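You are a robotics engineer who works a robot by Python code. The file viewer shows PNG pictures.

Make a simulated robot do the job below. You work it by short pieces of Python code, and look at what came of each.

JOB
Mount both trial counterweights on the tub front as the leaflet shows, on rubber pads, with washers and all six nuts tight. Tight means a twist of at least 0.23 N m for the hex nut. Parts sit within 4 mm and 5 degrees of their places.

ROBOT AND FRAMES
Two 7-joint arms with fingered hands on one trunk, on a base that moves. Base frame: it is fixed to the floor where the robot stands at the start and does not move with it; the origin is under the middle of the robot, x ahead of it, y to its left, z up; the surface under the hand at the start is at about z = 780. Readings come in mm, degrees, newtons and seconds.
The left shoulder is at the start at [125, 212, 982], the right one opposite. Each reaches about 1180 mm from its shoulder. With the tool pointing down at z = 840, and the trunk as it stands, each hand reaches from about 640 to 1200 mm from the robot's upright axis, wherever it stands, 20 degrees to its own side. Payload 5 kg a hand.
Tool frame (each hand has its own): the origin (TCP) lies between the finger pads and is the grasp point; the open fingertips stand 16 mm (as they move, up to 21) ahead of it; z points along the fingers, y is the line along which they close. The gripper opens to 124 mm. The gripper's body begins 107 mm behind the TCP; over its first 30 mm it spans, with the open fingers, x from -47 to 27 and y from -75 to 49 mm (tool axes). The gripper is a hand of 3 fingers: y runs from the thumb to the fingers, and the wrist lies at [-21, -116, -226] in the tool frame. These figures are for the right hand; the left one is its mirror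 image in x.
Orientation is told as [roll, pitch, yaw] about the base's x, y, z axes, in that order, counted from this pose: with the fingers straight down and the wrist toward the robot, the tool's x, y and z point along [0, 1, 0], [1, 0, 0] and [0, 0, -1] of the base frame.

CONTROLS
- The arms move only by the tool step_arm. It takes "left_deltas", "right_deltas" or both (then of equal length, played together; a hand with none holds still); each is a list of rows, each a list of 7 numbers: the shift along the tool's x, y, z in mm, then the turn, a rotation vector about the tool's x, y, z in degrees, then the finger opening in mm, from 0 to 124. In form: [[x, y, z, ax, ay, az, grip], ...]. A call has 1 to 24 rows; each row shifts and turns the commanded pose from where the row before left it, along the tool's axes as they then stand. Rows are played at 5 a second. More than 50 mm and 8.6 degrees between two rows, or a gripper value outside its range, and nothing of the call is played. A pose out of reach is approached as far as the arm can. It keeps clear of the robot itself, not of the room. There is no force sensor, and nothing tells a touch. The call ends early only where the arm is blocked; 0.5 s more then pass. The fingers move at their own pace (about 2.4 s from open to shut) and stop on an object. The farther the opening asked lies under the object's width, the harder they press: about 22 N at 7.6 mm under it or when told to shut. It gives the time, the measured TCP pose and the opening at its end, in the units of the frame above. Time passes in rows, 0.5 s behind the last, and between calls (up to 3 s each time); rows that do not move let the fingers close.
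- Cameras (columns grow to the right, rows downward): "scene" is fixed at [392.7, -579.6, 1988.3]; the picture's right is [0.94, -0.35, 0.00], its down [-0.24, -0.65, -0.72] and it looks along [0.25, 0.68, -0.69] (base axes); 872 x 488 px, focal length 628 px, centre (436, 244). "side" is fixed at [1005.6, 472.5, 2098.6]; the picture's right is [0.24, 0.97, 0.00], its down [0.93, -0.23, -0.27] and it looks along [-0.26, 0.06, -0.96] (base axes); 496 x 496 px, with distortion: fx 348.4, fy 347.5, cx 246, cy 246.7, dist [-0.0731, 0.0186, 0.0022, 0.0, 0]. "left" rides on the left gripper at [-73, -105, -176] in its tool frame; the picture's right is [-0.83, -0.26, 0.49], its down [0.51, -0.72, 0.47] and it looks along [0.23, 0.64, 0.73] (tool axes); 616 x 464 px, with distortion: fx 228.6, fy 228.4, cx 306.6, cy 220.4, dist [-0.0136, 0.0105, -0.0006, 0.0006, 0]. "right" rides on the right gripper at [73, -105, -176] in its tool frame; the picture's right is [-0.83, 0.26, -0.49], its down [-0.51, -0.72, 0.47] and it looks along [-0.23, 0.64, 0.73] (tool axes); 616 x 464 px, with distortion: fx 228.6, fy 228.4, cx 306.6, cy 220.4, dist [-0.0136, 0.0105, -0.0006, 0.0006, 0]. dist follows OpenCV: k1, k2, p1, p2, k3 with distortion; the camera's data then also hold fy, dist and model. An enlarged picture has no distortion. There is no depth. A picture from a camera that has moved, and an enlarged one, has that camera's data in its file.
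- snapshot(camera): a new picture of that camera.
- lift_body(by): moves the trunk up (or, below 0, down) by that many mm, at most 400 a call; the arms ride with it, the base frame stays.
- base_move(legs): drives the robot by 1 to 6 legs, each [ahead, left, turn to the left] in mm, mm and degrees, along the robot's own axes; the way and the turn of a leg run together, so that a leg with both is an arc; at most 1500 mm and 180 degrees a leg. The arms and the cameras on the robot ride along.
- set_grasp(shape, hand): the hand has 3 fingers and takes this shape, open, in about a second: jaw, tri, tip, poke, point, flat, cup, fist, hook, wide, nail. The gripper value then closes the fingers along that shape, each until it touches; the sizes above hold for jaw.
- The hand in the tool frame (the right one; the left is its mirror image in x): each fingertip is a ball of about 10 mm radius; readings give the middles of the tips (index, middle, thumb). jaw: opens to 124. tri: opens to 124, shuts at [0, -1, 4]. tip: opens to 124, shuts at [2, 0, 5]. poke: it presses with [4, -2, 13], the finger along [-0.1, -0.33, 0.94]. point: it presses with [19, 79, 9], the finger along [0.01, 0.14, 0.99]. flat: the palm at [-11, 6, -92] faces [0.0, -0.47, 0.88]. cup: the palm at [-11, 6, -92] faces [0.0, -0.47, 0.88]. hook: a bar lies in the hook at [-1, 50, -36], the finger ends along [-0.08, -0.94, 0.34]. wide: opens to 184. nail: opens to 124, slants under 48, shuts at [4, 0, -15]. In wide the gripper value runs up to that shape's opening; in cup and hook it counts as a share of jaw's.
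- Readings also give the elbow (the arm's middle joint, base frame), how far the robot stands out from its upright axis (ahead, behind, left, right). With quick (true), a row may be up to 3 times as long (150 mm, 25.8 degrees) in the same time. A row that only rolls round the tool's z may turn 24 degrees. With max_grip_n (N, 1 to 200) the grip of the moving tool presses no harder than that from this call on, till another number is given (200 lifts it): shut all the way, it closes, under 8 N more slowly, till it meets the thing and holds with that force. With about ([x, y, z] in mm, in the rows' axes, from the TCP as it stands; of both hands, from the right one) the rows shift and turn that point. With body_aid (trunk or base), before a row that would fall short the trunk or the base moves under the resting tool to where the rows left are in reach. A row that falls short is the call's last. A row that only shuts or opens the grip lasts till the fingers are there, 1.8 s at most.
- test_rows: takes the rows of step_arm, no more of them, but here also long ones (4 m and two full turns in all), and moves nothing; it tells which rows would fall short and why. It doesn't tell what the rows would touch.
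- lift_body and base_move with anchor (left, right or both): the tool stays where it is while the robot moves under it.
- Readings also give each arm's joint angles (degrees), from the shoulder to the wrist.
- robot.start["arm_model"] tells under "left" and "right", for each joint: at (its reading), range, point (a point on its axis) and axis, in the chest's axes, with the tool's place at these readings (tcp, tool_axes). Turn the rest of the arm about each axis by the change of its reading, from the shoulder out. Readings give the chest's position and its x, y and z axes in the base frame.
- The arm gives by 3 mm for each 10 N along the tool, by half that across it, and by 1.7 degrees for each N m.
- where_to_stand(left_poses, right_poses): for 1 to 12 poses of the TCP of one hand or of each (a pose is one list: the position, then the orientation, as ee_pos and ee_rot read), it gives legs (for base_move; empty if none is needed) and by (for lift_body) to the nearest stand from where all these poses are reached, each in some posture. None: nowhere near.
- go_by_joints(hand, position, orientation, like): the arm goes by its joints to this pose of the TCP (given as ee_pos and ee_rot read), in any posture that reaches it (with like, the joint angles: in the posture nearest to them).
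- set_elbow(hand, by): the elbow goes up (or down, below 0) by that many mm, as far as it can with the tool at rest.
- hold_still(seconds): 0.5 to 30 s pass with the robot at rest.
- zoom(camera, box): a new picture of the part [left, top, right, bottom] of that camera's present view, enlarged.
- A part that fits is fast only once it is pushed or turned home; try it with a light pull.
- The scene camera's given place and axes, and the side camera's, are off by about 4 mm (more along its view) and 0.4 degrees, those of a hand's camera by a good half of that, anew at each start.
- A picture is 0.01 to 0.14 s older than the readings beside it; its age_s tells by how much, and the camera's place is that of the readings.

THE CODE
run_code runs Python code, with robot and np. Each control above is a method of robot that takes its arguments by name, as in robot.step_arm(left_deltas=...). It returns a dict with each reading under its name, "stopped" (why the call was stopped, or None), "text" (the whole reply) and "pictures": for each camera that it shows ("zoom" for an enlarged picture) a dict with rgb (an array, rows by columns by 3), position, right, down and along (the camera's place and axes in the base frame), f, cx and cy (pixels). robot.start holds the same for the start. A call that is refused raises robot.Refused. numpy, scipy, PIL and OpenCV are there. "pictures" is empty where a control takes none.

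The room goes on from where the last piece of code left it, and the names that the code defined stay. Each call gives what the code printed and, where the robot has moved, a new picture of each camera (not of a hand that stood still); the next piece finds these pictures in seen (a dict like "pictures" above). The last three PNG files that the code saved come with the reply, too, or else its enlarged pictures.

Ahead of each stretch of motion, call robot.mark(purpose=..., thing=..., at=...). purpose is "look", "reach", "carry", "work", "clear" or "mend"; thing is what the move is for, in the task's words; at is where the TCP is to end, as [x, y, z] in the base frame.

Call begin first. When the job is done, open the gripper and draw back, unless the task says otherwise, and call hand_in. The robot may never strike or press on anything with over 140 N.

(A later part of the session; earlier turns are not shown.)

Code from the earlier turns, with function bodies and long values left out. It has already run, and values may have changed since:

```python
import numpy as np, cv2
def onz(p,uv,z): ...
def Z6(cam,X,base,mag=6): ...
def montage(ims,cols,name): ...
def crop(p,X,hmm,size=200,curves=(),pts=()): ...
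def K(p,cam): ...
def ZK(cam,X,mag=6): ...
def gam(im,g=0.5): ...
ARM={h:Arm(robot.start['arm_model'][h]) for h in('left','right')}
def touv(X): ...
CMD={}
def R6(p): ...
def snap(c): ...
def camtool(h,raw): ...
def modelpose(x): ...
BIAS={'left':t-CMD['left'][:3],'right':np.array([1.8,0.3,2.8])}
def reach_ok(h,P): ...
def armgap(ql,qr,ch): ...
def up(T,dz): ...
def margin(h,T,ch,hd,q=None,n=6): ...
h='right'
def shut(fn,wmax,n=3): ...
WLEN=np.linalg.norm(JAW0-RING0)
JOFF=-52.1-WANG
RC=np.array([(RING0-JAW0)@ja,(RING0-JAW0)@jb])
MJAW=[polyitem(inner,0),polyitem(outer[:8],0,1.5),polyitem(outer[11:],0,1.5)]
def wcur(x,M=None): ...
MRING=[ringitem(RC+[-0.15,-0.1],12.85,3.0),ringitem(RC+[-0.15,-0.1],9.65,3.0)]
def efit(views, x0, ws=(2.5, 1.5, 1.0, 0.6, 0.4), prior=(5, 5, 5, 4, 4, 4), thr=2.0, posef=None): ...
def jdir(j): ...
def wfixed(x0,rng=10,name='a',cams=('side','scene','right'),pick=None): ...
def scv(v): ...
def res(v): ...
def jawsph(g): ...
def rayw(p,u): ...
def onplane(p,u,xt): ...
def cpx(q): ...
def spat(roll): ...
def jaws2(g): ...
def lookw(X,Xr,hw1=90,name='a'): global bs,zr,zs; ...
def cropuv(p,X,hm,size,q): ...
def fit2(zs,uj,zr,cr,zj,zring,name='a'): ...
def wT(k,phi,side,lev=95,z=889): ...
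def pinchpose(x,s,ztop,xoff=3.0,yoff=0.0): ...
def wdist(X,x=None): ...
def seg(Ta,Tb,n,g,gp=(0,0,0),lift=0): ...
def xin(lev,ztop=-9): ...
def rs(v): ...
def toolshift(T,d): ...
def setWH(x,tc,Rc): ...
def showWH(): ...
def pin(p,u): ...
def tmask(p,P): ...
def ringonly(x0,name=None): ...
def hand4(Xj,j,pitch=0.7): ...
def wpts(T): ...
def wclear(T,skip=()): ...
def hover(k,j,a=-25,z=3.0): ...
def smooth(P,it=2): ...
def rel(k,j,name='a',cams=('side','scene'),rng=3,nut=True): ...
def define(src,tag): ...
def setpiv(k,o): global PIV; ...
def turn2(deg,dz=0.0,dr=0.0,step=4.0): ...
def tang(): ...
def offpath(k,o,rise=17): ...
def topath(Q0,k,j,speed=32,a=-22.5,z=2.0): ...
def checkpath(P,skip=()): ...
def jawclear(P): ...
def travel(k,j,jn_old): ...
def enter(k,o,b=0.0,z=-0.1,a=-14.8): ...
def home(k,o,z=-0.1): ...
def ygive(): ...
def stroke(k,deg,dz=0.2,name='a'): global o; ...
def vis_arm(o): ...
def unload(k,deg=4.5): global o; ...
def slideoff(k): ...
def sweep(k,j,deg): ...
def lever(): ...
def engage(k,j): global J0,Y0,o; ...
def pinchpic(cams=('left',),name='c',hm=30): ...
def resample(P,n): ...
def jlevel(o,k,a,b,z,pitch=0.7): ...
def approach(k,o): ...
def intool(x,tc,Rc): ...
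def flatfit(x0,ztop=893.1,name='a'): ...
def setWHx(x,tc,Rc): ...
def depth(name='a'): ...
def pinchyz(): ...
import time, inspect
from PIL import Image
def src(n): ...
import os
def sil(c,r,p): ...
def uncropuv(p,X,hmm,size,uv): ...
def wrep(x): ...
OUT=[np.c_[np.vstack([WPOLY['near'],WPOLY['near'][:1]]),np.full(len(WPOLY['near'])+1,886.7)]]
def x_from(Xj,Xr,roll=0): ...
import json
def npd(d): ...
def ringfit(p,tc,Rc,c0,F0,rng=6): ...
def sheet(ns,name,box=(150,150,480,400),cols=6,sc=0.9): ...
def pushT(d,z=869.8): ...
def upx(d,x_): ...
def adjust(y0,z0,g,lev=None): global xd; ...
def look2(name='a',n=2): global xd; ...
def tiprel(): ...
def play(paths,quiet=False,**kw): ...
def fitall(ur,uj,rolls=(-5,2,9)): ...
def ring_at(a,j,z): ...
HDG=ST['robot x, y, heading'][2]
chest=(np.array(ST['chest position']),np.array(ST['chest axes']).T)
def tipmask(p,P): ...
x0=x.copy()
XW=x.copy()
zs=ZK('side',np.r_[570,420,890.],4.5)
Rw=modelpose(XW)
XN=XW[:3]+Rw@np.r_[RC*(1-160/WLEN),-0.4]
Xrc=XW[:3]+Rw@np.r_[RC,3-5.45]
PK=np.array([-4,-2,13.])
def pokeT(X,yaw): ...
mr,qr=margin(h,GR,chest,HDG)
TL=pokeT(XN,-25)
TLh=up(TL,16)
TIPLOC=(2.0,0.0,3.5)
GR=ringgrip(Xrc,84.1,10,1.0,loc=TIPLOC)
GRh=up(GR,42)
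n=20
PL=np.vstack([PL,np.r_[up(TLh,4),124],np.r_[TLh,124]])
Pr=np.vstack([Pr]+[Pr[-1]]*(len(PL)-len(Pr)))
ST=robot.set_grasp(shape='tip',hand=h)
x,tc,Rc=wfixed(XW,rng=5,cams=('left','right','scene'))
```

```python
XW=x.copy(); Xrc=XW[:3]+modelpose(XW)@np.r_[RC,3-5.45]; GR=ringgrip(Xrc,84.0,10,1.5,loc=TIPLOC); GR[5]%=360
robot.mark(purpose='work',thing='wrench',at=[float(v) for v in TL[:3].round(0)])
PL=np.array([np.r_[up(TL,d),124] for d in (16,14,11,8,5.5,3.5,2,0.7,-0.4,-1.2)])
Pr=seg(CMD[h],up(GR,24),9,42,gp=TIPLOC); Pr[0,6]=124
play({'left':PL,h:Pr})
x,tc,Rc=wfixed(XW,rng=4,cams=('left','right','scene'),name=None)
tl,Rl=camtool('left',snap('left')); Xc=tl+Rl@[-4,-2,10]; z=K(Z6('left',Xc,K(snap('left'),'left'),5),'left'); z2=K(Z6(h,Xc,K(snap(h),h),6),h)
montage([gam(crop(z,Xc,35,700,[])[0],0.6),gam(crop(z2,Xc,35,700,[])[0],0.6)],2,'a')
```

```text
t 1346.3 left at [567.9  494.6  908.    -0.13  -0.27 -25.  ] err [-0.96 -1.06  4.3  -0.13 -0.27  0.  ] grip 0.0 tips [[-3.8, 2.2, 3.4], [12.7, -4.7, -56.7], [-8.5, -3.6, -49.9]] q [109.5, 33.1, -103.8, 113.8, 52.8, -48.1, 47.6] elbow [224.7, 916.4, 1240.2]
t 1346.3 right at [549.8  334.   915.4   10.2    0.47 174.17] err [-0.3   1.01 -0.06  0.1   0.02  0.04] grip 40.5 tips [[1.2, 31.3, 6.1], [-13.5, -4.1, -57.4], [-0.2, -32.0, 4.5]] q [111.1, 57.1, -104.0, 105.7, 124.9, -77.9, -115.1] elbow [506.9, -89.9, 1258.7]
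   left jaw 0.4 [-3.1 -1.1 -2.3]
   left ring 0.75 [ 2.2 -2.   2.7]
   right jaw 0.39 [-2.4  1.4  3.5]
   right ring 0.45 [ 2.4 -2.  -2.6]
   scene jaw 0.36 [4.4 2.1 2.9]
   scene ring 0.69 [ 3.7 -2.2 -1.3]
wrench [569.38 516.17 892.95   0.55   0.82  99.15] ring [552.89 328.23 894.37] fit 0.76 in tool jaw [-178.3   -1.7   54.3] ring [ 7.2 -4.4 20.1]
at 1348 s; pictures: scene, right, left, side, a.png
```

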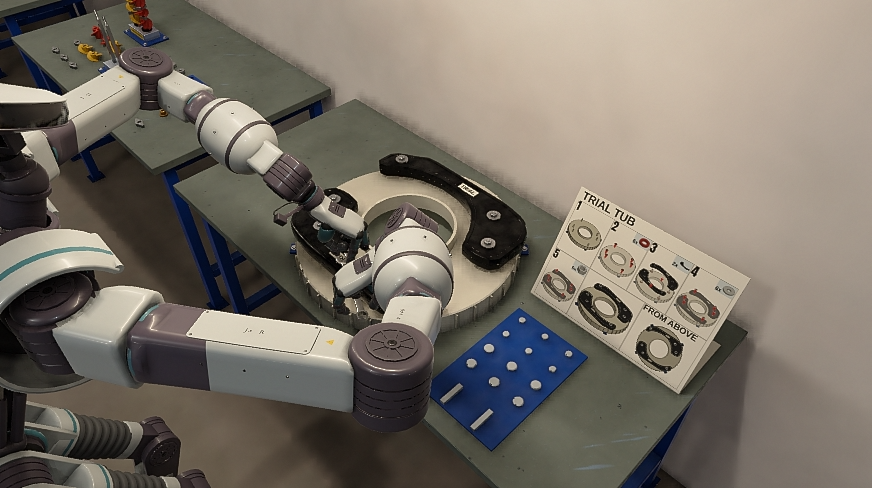

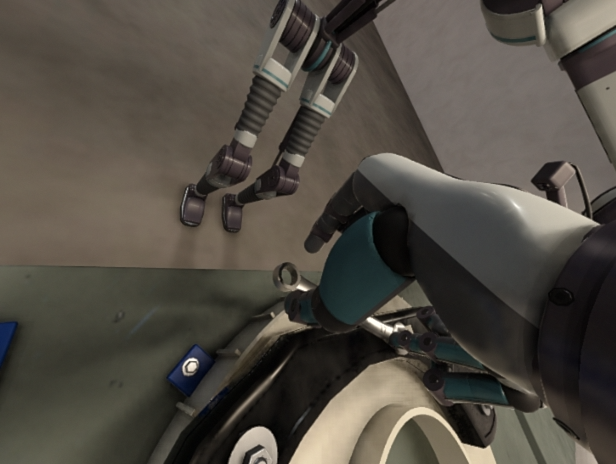

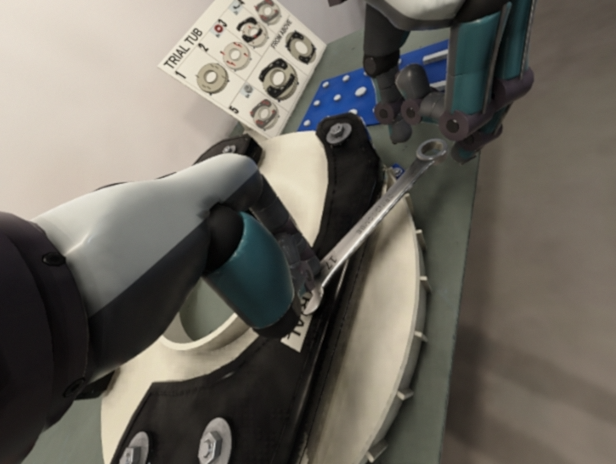

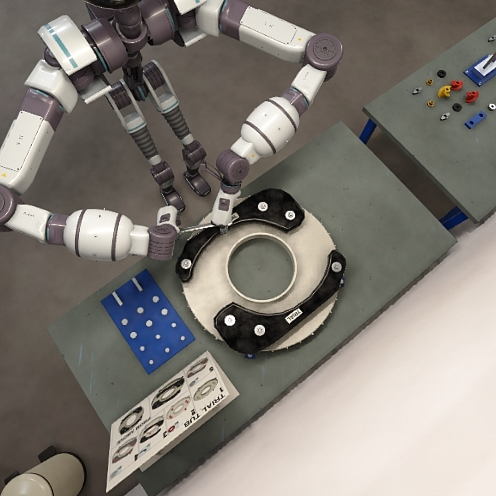

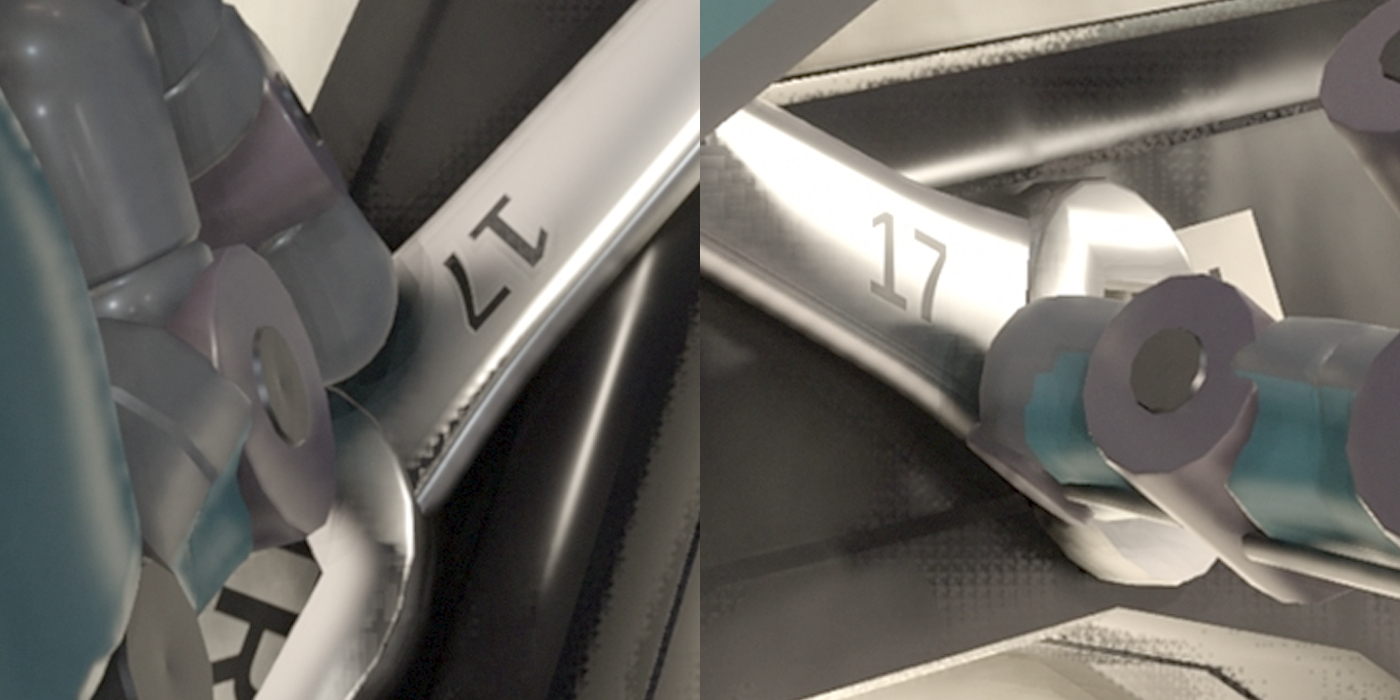

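```python
XW=x.copy()
def ringintool(x0,rng=4,name=None):
    raw=snap(h); tc,Rc=camtool(h,raw); Xr=x0[:3]+modelpose(x0)@np.r_[RC,3]; z=K(Z6(h,Xr,K(raw,h),6),h)
    c,F,rms,s=ringfit(z,tc,Rc,Rc.T@(Xr-tc),Rc.T@modelpose(x0),rng=rng); cm=c-5.45*F[:,2]
    print('ring top',c.round(2),'middle',cm.round(2),'roll %.1f droop %.1f'%(np.degrees(np.arcsin(F[1,2])),np.degrees(np.arcsin(-F[2,0]))),'rms %.2f %.2f'%(rms,s))
    if name:
        t=np.linspace(0,2*np.pi,60); Image.fromarray(gam(crop(z,tc+Rc@c,35,800,[tc+(c+r*np.c_[np.cos(t),np.sin(t),0*t]@F.T)@Rc.T for r in (12.85,9.65)])[0],0.6)).save(name+'.png')
    return cm,F,rms
cm,F,rms=ringintool(XW)
TIPLOC=np.array([1.0,-0.4,4.3]); d=cm-TIPLOC; print(d)
assert rms<0.08 and np.abs(d-[7.1,-4,21.2]).max()<2.5
T0=CMD[h][:6].copy(); G=toolshift(T0,d)
robot.mark(purpose='reach',thing='wrench',at=[float(v) for v in G[:3].round(0)])
dz=T0[2]-G[2]
P=np.array([np.r_[T0+np.r_[(G-T0)[:2]*a,-dz*b,0,0,0],42] for a,b in ((0,0),(0.5,0.15),(0.9,0.38),(1,0.62),(1,0.84),(1,0.96),(1,1))])
play({h:P})
cm,F,rms=ringintool(XW,name='b')
x,tc,Rc=wfixed(XW,rng=4,cams=('left','right','scene'))
```

```text
ring top [ 7.59 -5.06 21.88] middle [ 8.5  -5.09 27.25] roll 0.3 droop 9.6 rms 0.05 0.91
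[ 7.5  -4.69 22.95]
t 1350.4 right at [553.1  328.3  891.3   10.2    0.47 174.17] err [-0.71 -0.89 -0.14  0.1   0.02  0.04] grip 40.5 tips [[1.2, 31.3, 6.1], [-13.5, -4.1, -57.4], [-0.2, -32.0, 4.5]] q [109.3, 56.7, -105.1, 104.2, 124.0, -76.7, -117.1] elbow [506.0, -89.9, 1249.3]
ring top [ 0.38  2.   -1.03] middle [1.25 1.89 4.35] roll 1.2 droop 9.2 rms 0.06 0.84
   left jaw 0.37 [-2.8 -1.9 -2.3]
   left ring 0.5 [-1.  -0.3 -0.4]
   right jaw 0.34 [-0.6 -1.8 -3.1]
   right ring 0.85 [-1.7 -1.9 -0.3]
   scene jaw 0.38 [4.3 1.8 2.5]
   scene ring 0.77 [-1.5 -0.1 -0.3]
wrench [569.11 514.76 892.55   0.64  -0.54  98.7 ] ring [551.09 326.96 893.27] fit 0.56 in tool jaw [-184.8    2.3   30.8] ring [ 0.9  1.2 -2.6]
at 1350 s; pictures: scene, right, side, b.png, a.png
```

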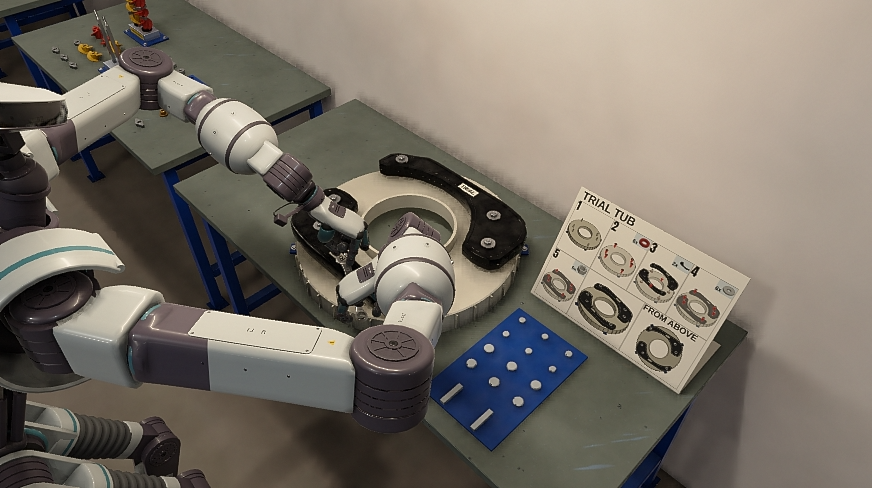

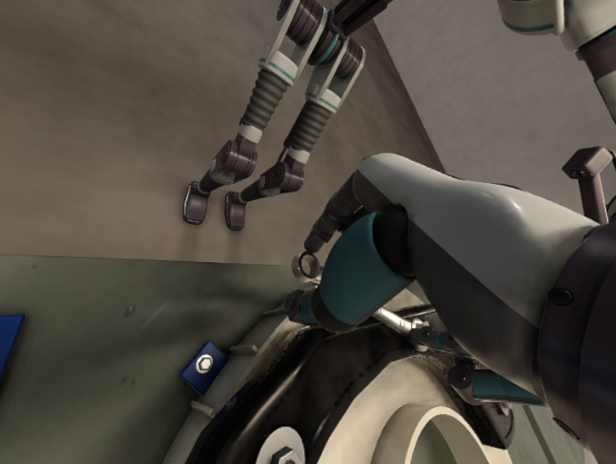

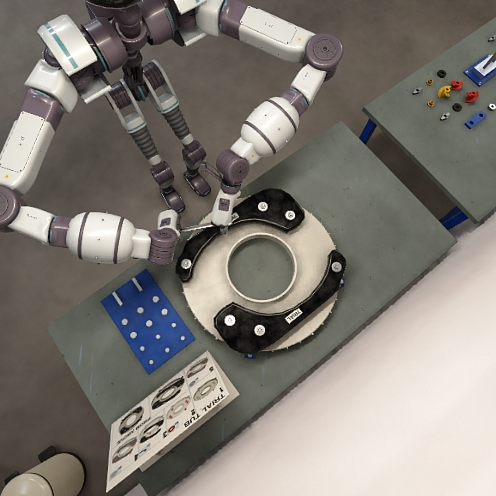

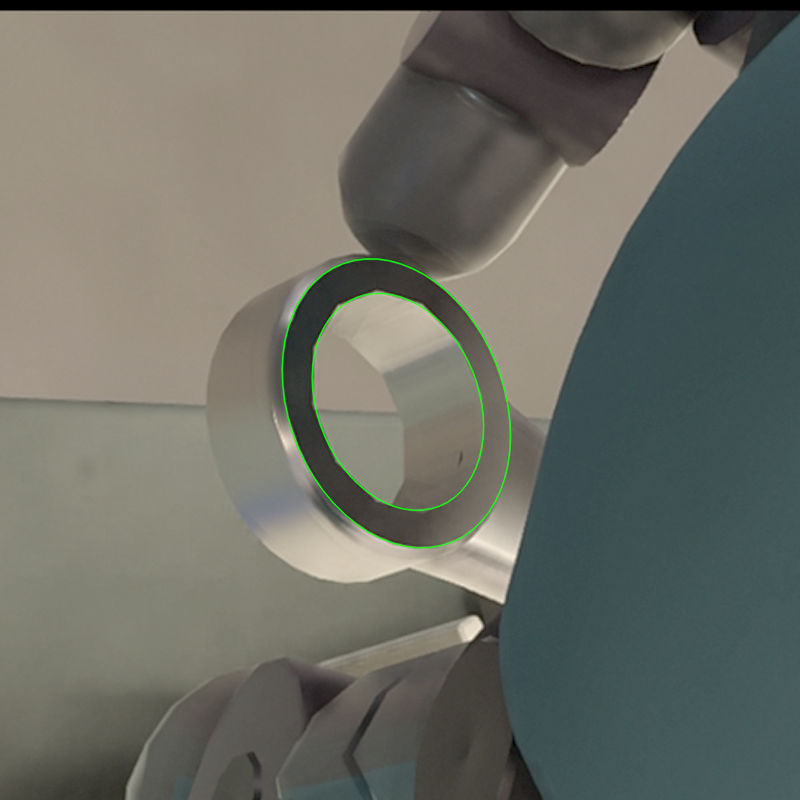

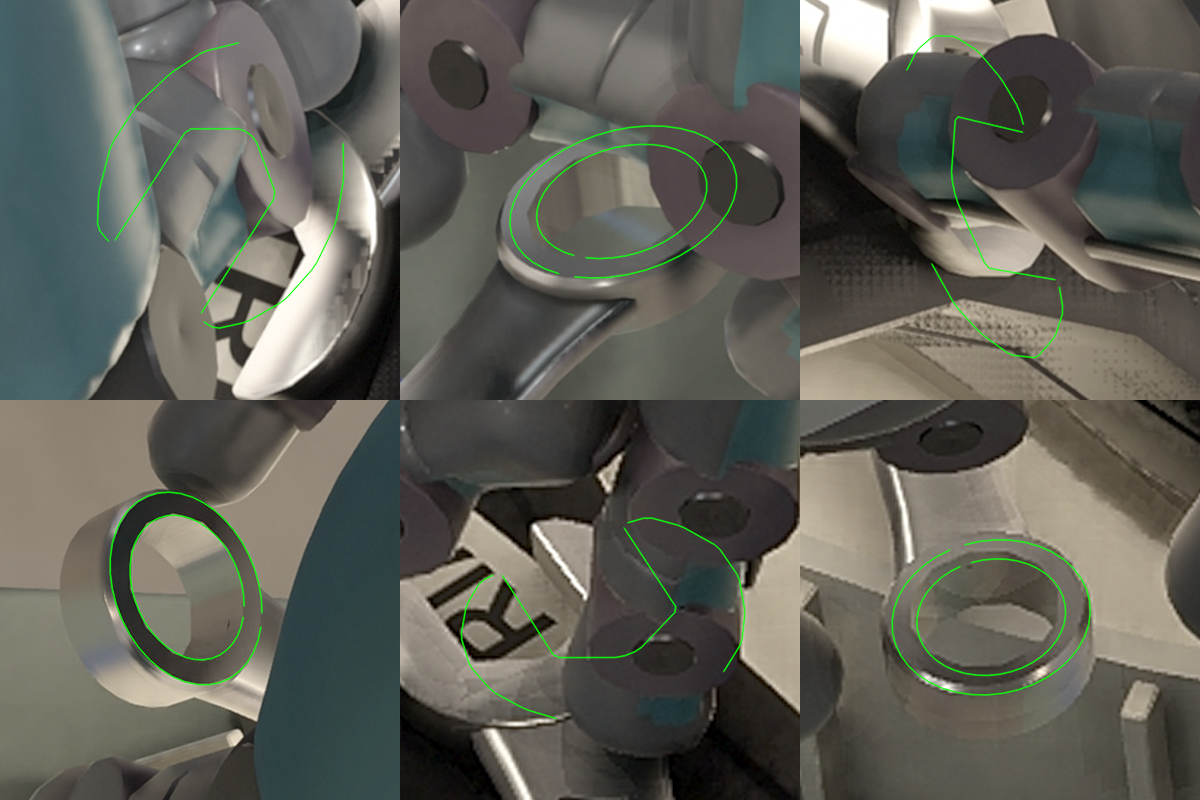

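```python
robot.mark(purpose='reach',thing='wrench',at=[float(v) for v in CMD[h][:3].round(0)])
w=shut(7,30,n=1)
cm,F,rms=ringintool(XW,name='b')
tl,Rl=camtool('left',snap('left')); Xc=tl+Rl@[-4,-2,10]; z=K(Z6('left',Xc,K(snap('left'),'left'),4),'left'); z2=K(Z6(h,Xc,K(snap(h),h),6),h); z3=ZK('scene',Xc,6)
montage([gam(crop(q,Xc,45,590,[])[0],0.6) for q in (z,z2,z3)],3,'a')
```

```text
width 0.1 [[3.7, 6.4, 4.7], [-12.9, -3.9, -55.8], [-0.8, -14.1, 3.0]]
ring top [ 5.03 -0.73 -1.76] middle [ 6.   -0.91  3.6 ] roll 1.9 droop 10.2 rms 0.15 0.27
at 1354 s; pictures: scene, right, side, b.png, a.png
```

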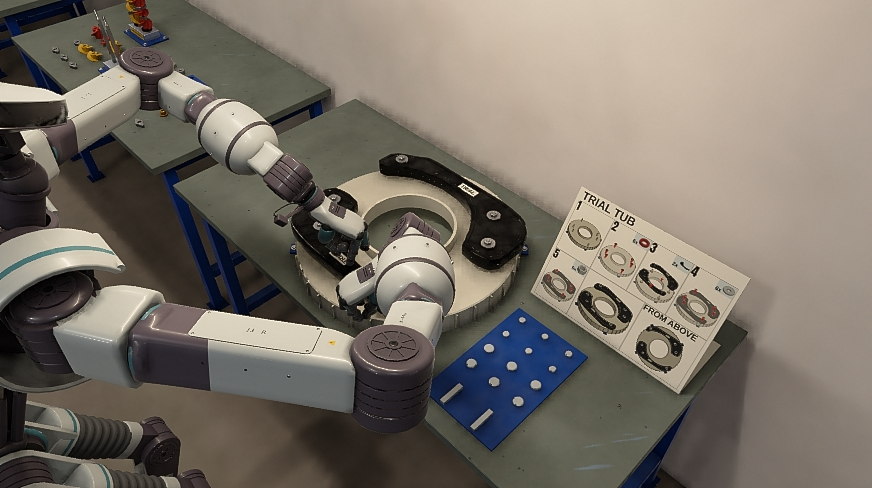

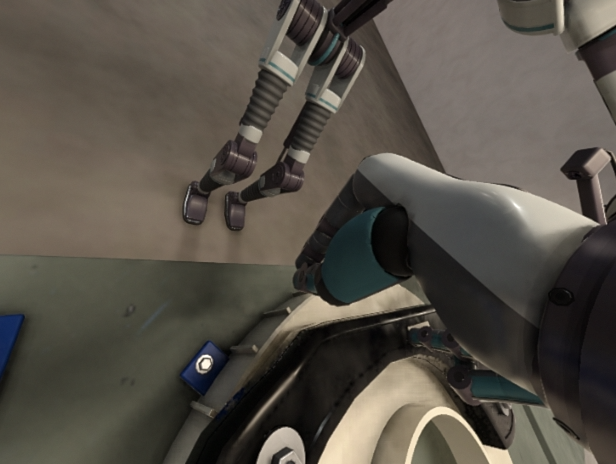

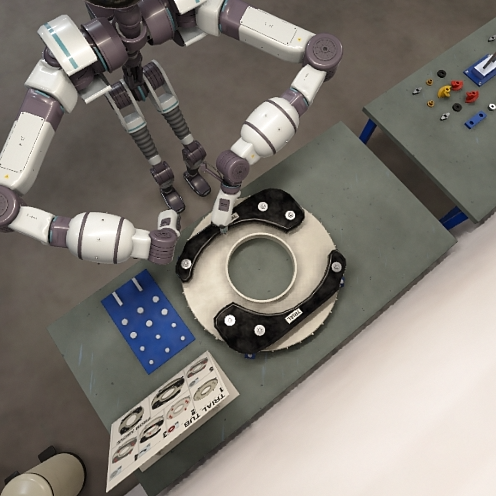

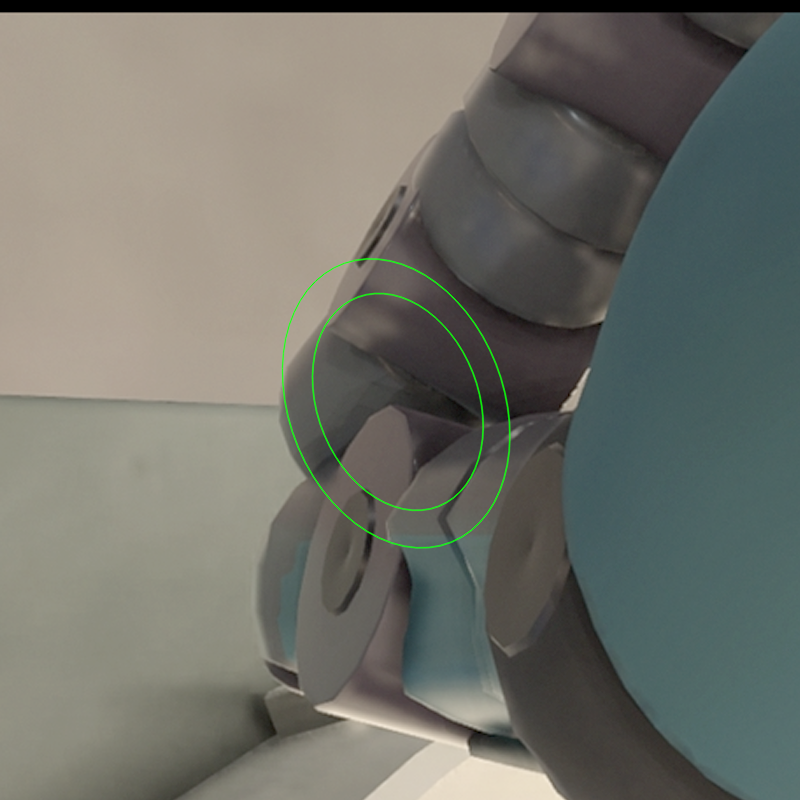

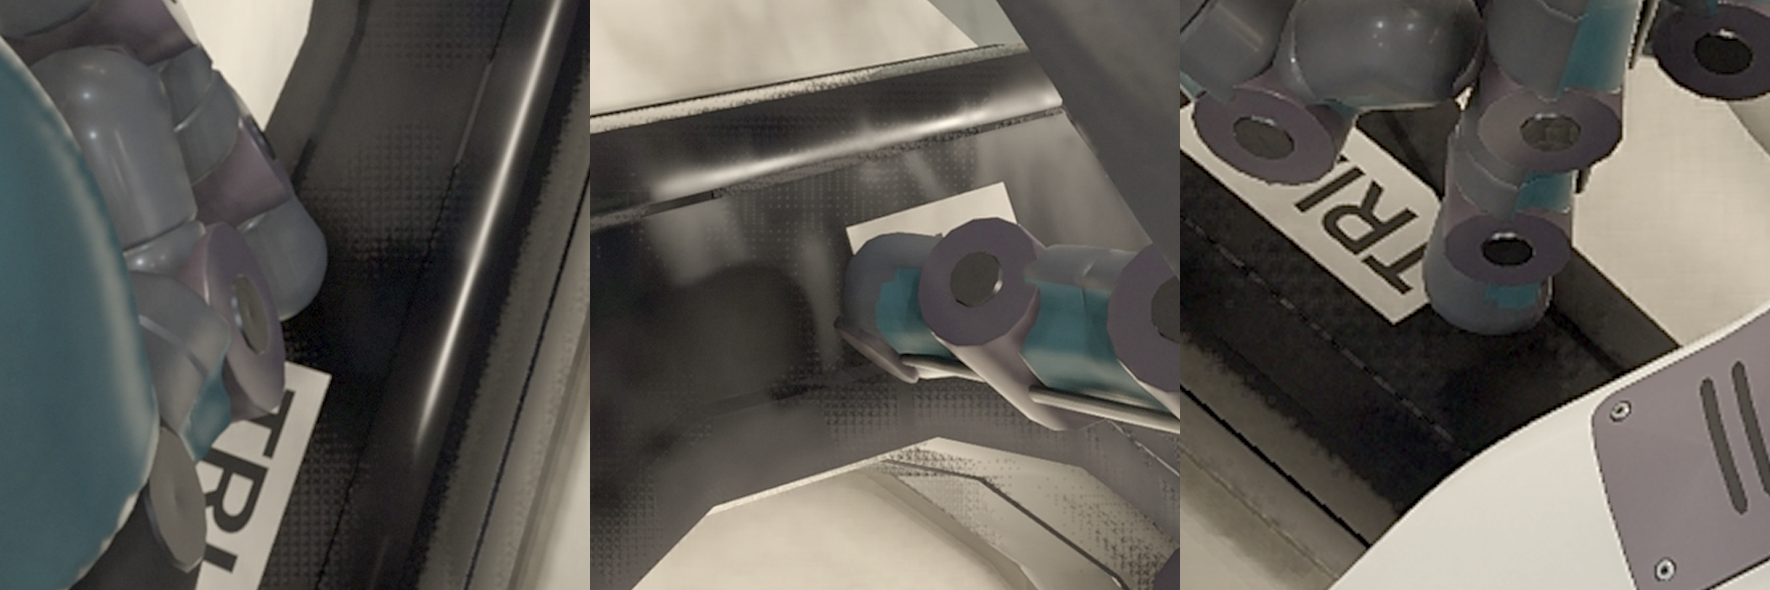

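```python
a=robot.zoom(camera='side',box=[90,110,290,310])['pictures']['zoom']; Image.fromarray(gam(a['rgb'],0.8)).resize((992,992),Image.LANCZOS).save('a.png')
b=snap('left'); c=snap('right')
montage([np.array(Image.fromarray(gam(q['rgb'],0.8)).resize((880,663),Image.LANCZOS)) for q in (b,c)],2,'b')
d=robot.zoom(camera='scene',box=[0,200,512,488])['pictures']['zoom']; Image.fromarray(gam(d['rgb'],0.7)).resize((1400,785),Image.LANCZOS).save('c.png')
```

```text
at 1354 s; pictures: a.png, b.png, c.png
```

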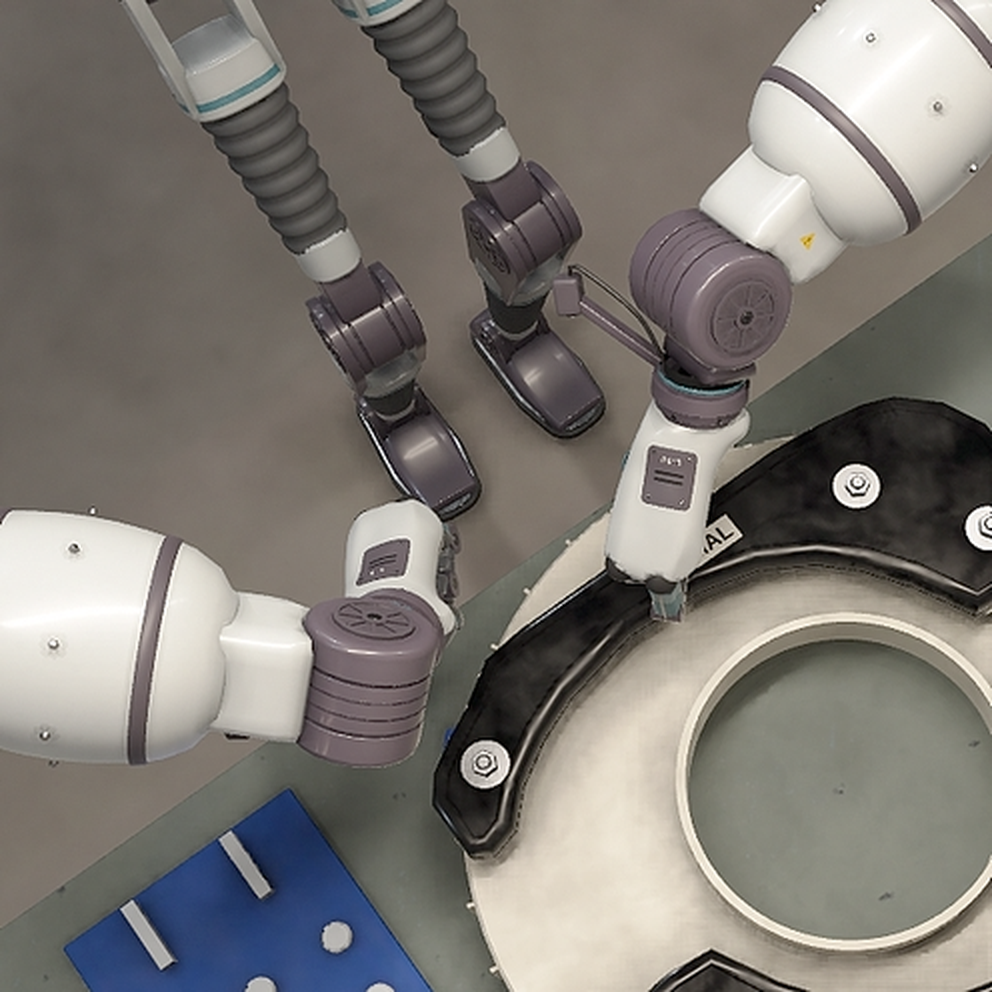

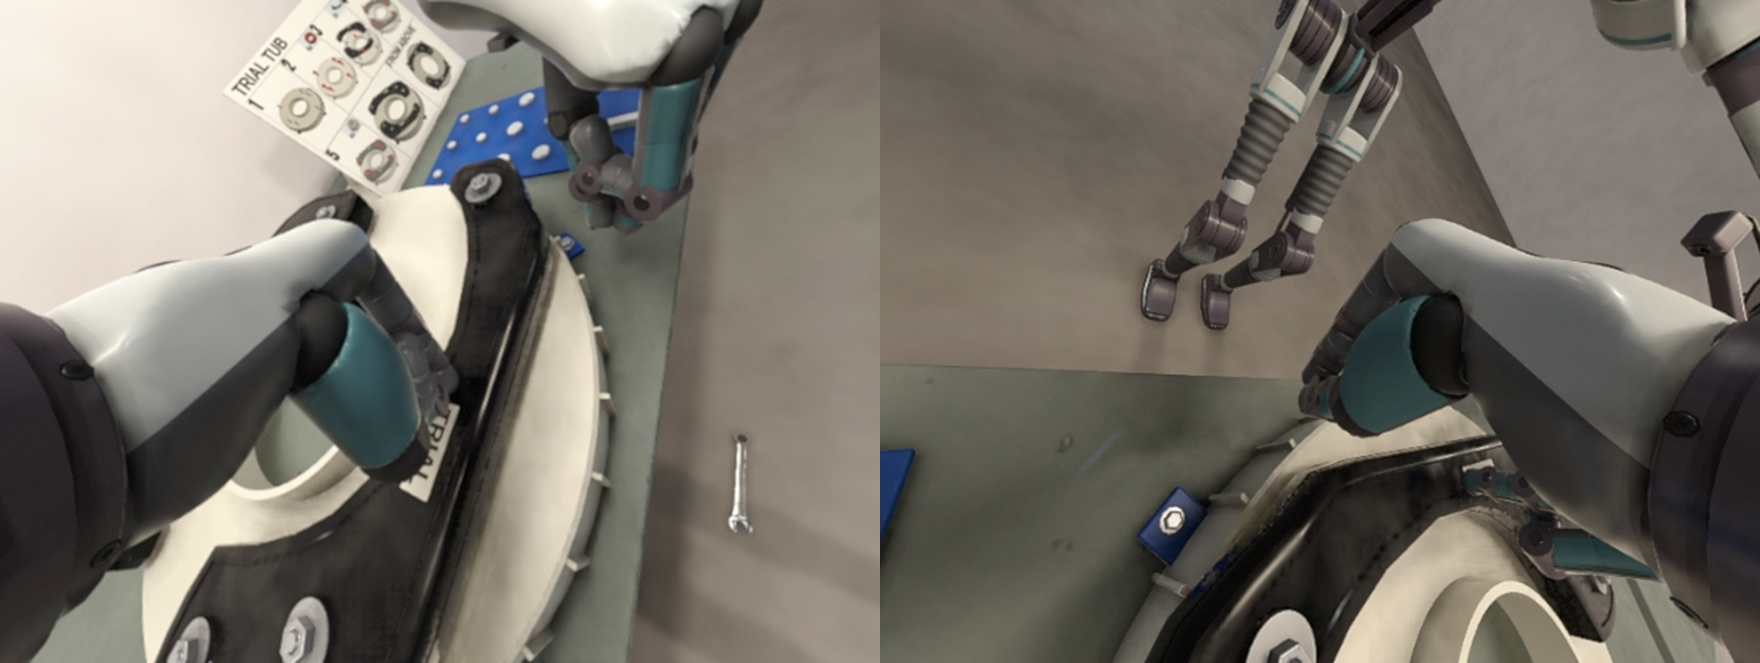

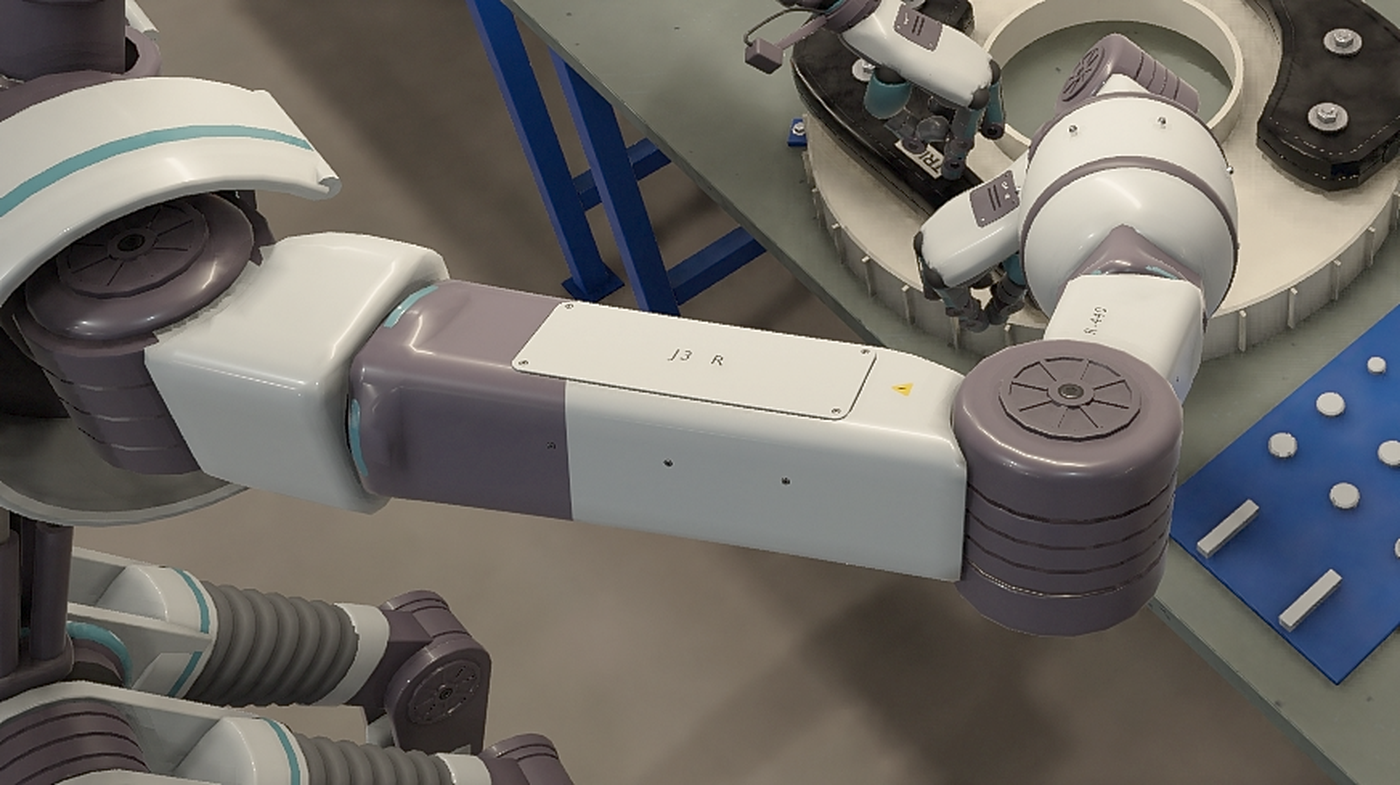

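```python
zl=K(robot.zoom(camera='left',box=[450,287,586,389])['pictures']['zoom'],'left')
Image.fromarray(gam(zl['rgb'],0.8)).resize((1232,924),Image.LANCZOS).save('a.png')
bl=K(snap('left'),'left')
Xa=onz(bl,(741*0.7,438*0.7),8)[0]; Xb=onz(bl,(740*0.7,526*0.7),6)[0]; print(Xa.round(0),Xb.round(0),np.linalg.norm(Xa-Xb),touv(Xa),touv(Xb))
Xm=(Xa+Xb)/2; ax=np.degrees(np.arctan2(*(Xb-Xa)[1::-1])); print(ax)
for hand,yaws in (('right',(ax+90,ax-90)),('left',(ax+90,ax-90))):
    for y in yaws:
        r=robot.where_to_stand(**{hand+'_poses':[[float(Xm[0]),float(Xm[1]),0.0,0,0,float((y+180)%360-180)]]}); print(hand,round(y),r['text'])
```

```text
[424. 187.   8.] [344. 361.   6.] 191.9382562530949 [463.56  -1.29] [460.69 190.62]
114.7553390170335
right 205 legs: []
by: -400.0
right 25 legs: []
by: -400.0
left 205 legs: [[75.0, -75.0, 0.0], [0.0, 0.0, -15.0]]
by: -400.0
left 25 legs: [[0.0, -75.0, 0.0]]
by: -400.0
at 1354 s; pictures: scene, side, a.png
```

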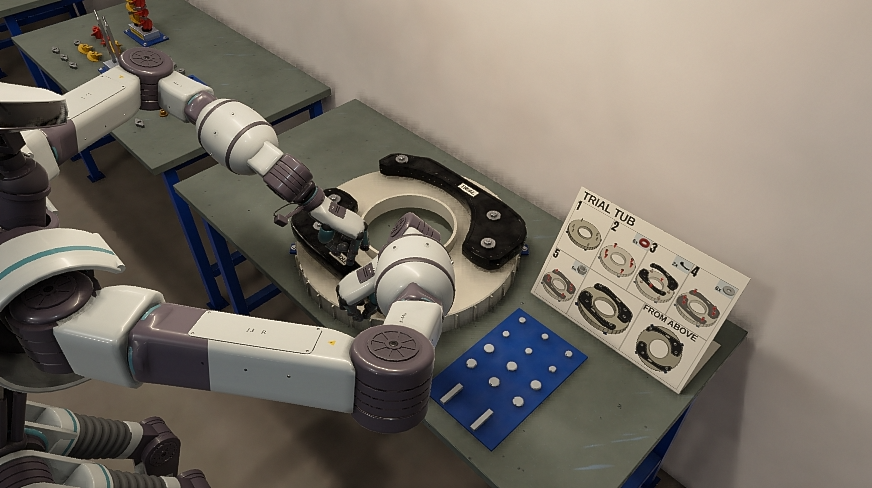

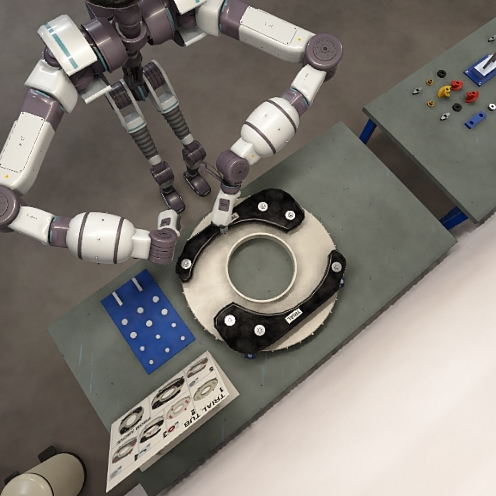

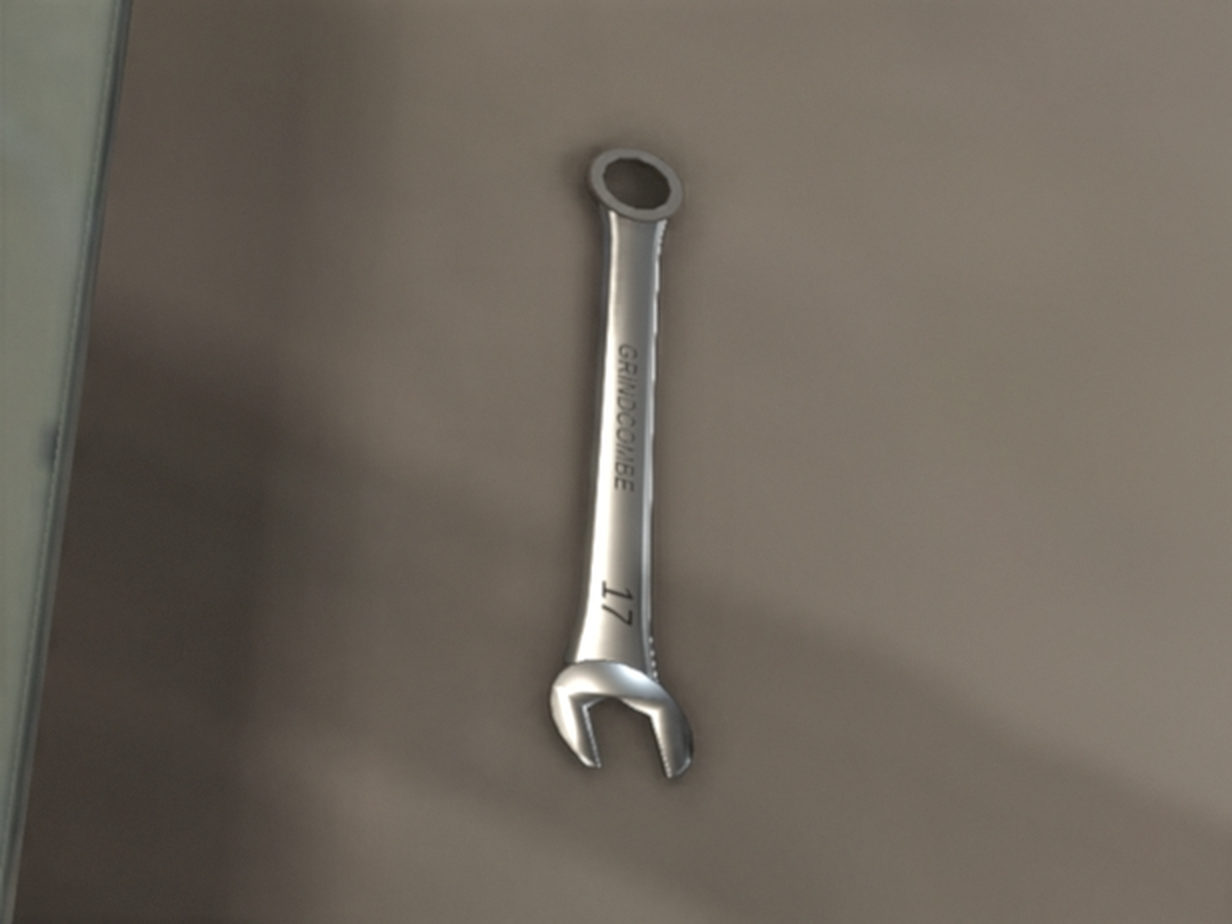

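```python
XFL=x_from(np.r_[Xb[:2],6.6],np.r_[Xa[:2],10.9]); 
x,fr,info=efit([(zl,MJAW,0.5,None),(zl,MRING,0.5,None)],XFL,ws=(5,4,3,2,1.5,1),prior=(8,8,0.3,0.3,0.3,4)); print(x.round(1),fr); XFL=x.copy()
Image.fromarray(gam(crop(zl,Xm,130,900,wcur(XFL))[0],0.8)).save('a.png')
fs=sorted([f for f in os.listdir('pics') if f.endswith('.json')],key=lambda f:int(f.split('_')[0]))
last=None
for f in fs:
    n=int(f.split('_')[0])
    if 3605<=n<=3660 and f.endswith('right.json'):
        d=npd(json.load(open('pics/'+f))); tc_,Rc_=camtool(h,d)
        if last is None or np.abs(tc_-last).max()>0.2: print(n,tc_.round(1))
        last=tc_
s0=robot.start; print({k:s0[k] for k in s0 if k not in('pictures','text','arm_model')})
print({k:ST[k] for k in ST if k not in('pictures','text')})
print([ (j['point'],j['range']) for j in s0['arm_model']['right']['joints']] if 'joints' in s0['arm_model']['right'] else s0['arm_model']['right'])
```

```text
[344.  359.3   6.7  -0.4  -0.2 128.8] 0.9147727272727273
3606 [694.5 233.  798.4]
3622 [694.8 231.7 779.5]
3630 [695.4 233.5 776.3]
3642 [695.2 229.3 787.6]
3648 [706.6  83.8 801.2]
{'stopped': None, 't': 0.0, 'left_ee_pos': [410.0, 541.3, 1126.7], 'left_ee_rot': [0.0, 0.0, 0.0], 'left_grip_width': 123.8, 'left_shape': 'jaw', 'left_fingertips': [[-9.4, 70.7, 3.9], [16.2, 70.4, 5.0], [0.0, -72.2, 2.3]], 'left_joint angles': [7.2, 83.6, 98.8, 117.7, 101.7, -115.2, 23.8], 'left_elbow': [110.1, 688.1, 968.7], 'right_ee_pos': [640.6, 25.2, 1129.0], 'right_ee_rot': [0.0, 0.0, -0.2], 'right_grip_width': 123.8, 'right_shape': 'jaw', 'right_fingertips': [[8.8, 70.0, 4.2], [-15.4, 71.9, 5.2], [-0.1, -72.2, 2.8]], 'right_joint angles': [149.9, 24.8, -60.7, 109.9, 80.3, -115.2, 78.6], 'right_elbow': [544.0, -383.0, 1139.3], 'trunk travel left (down, up)': [-175.0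, 388.0], 'robot x, y, heading': [1.9, 2.5, -0.1], 'stands out': [737.0, 305.0, 766.0, 470.0], 'chest position': [111.3, 0.6, 995.1], 'chest axes': [[0.7503, 0.0, -0.6611], [0.0, 1.0, 0.0], [0.6611, 0.0, 0.7503]]}
{'stopped': None, 't': 1352.1, 'left_ee_pos': [568.3, 497.5, 905.3], 'left_ee_rot': [0.1, -0.1, -25.1], 'left_grip_width': 0.0, 'left_shape': 'poke', 'left_fingertips': [[-3.8, 2.2, 3.4], [12.7, -4.7, -56.7], [-8.5, -3.6, -49.9]], 'left_joint angles': [109.1, 33.0, -104.0, 113.5, 52.5, -48.0, 47.6], 'left_elbow': [222.8, 916.0, 1240.7], 'right_ee_pos': [554.3, 330.1, 891.6], 'right_ee_rot': [-10.1, -1.5, 174.3], 'right_grip_width': 0.1, 'right_shape': 'tip', 'right_fingertips': [[3.7, 6.4, 4.7], [-12.9, -3.9, -55.8], [-0.8, -14.1, 3.0]], 'right_joint angles': [109.4, 56.7, -105.0, 104.2, 124.0, -76.7, -117.1], 'right_elbow': [504.3, -86.8, 1248.7], "right joints allow a turn about the tool's z of": [90.0, -90.0], 'trunk travel left (down, up)': [-469.0, 94.0], 'robot x, y, heading': [-46.3, 323.8, 22.8], 'stands out': [723.0, 260.0, 525.0, 680.0], 'chest position': [-8.9, 339.4, 1287.5], 'chest axes': [[0.8456, 0.3552, -0.3985], [-0.3874, 0.9219, -0.0001], [0.3673, 0.1545, 0.9172]]}
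{'at': [149.89, 24.76, -60.73, 109.88, 80.31, -115.16, 78.62], 'range': [[-66.0, 170.0], [-23.0, 147.0], [-147.0, 147.0], [2.0, 144.0], [-164.0, 164.0], [-115.0, 115.0], [-172.0, 172.0]], 'point': [[20.0, -128.0, 0.0], [20.0, -211.7, 0.0], [85.4, -271.8, 112.7], [229.3, -383.6, 396.0], [188.0, -262.7, 466.2], [73.8, 3.8, 544.5], [127.7, 3.7, 533.4]], 'axis': [[0.0, -1.0, 0.0], [0.8651, 0.0, -0.5016], [0.4555, -0.4187, 0.7856], [-0.8573, -0.444, 0.2605], [-0.3804, 0.8873, 0.2608], [0.1976, -0.1975, 0.9602], [0.9795, -0.0001, -0.2016]], 'slides': [False, False, False, False, False, False, False], 'tcp': [309.7, 25.1, 451.8], 'tool_axes': [[0.0002, 1.0, 0.0002], [0.7505, -0.0003, 0.6609], [0.6609, 0.0001, -0.7505]]}
at 1354 s; pictures: a.png
```

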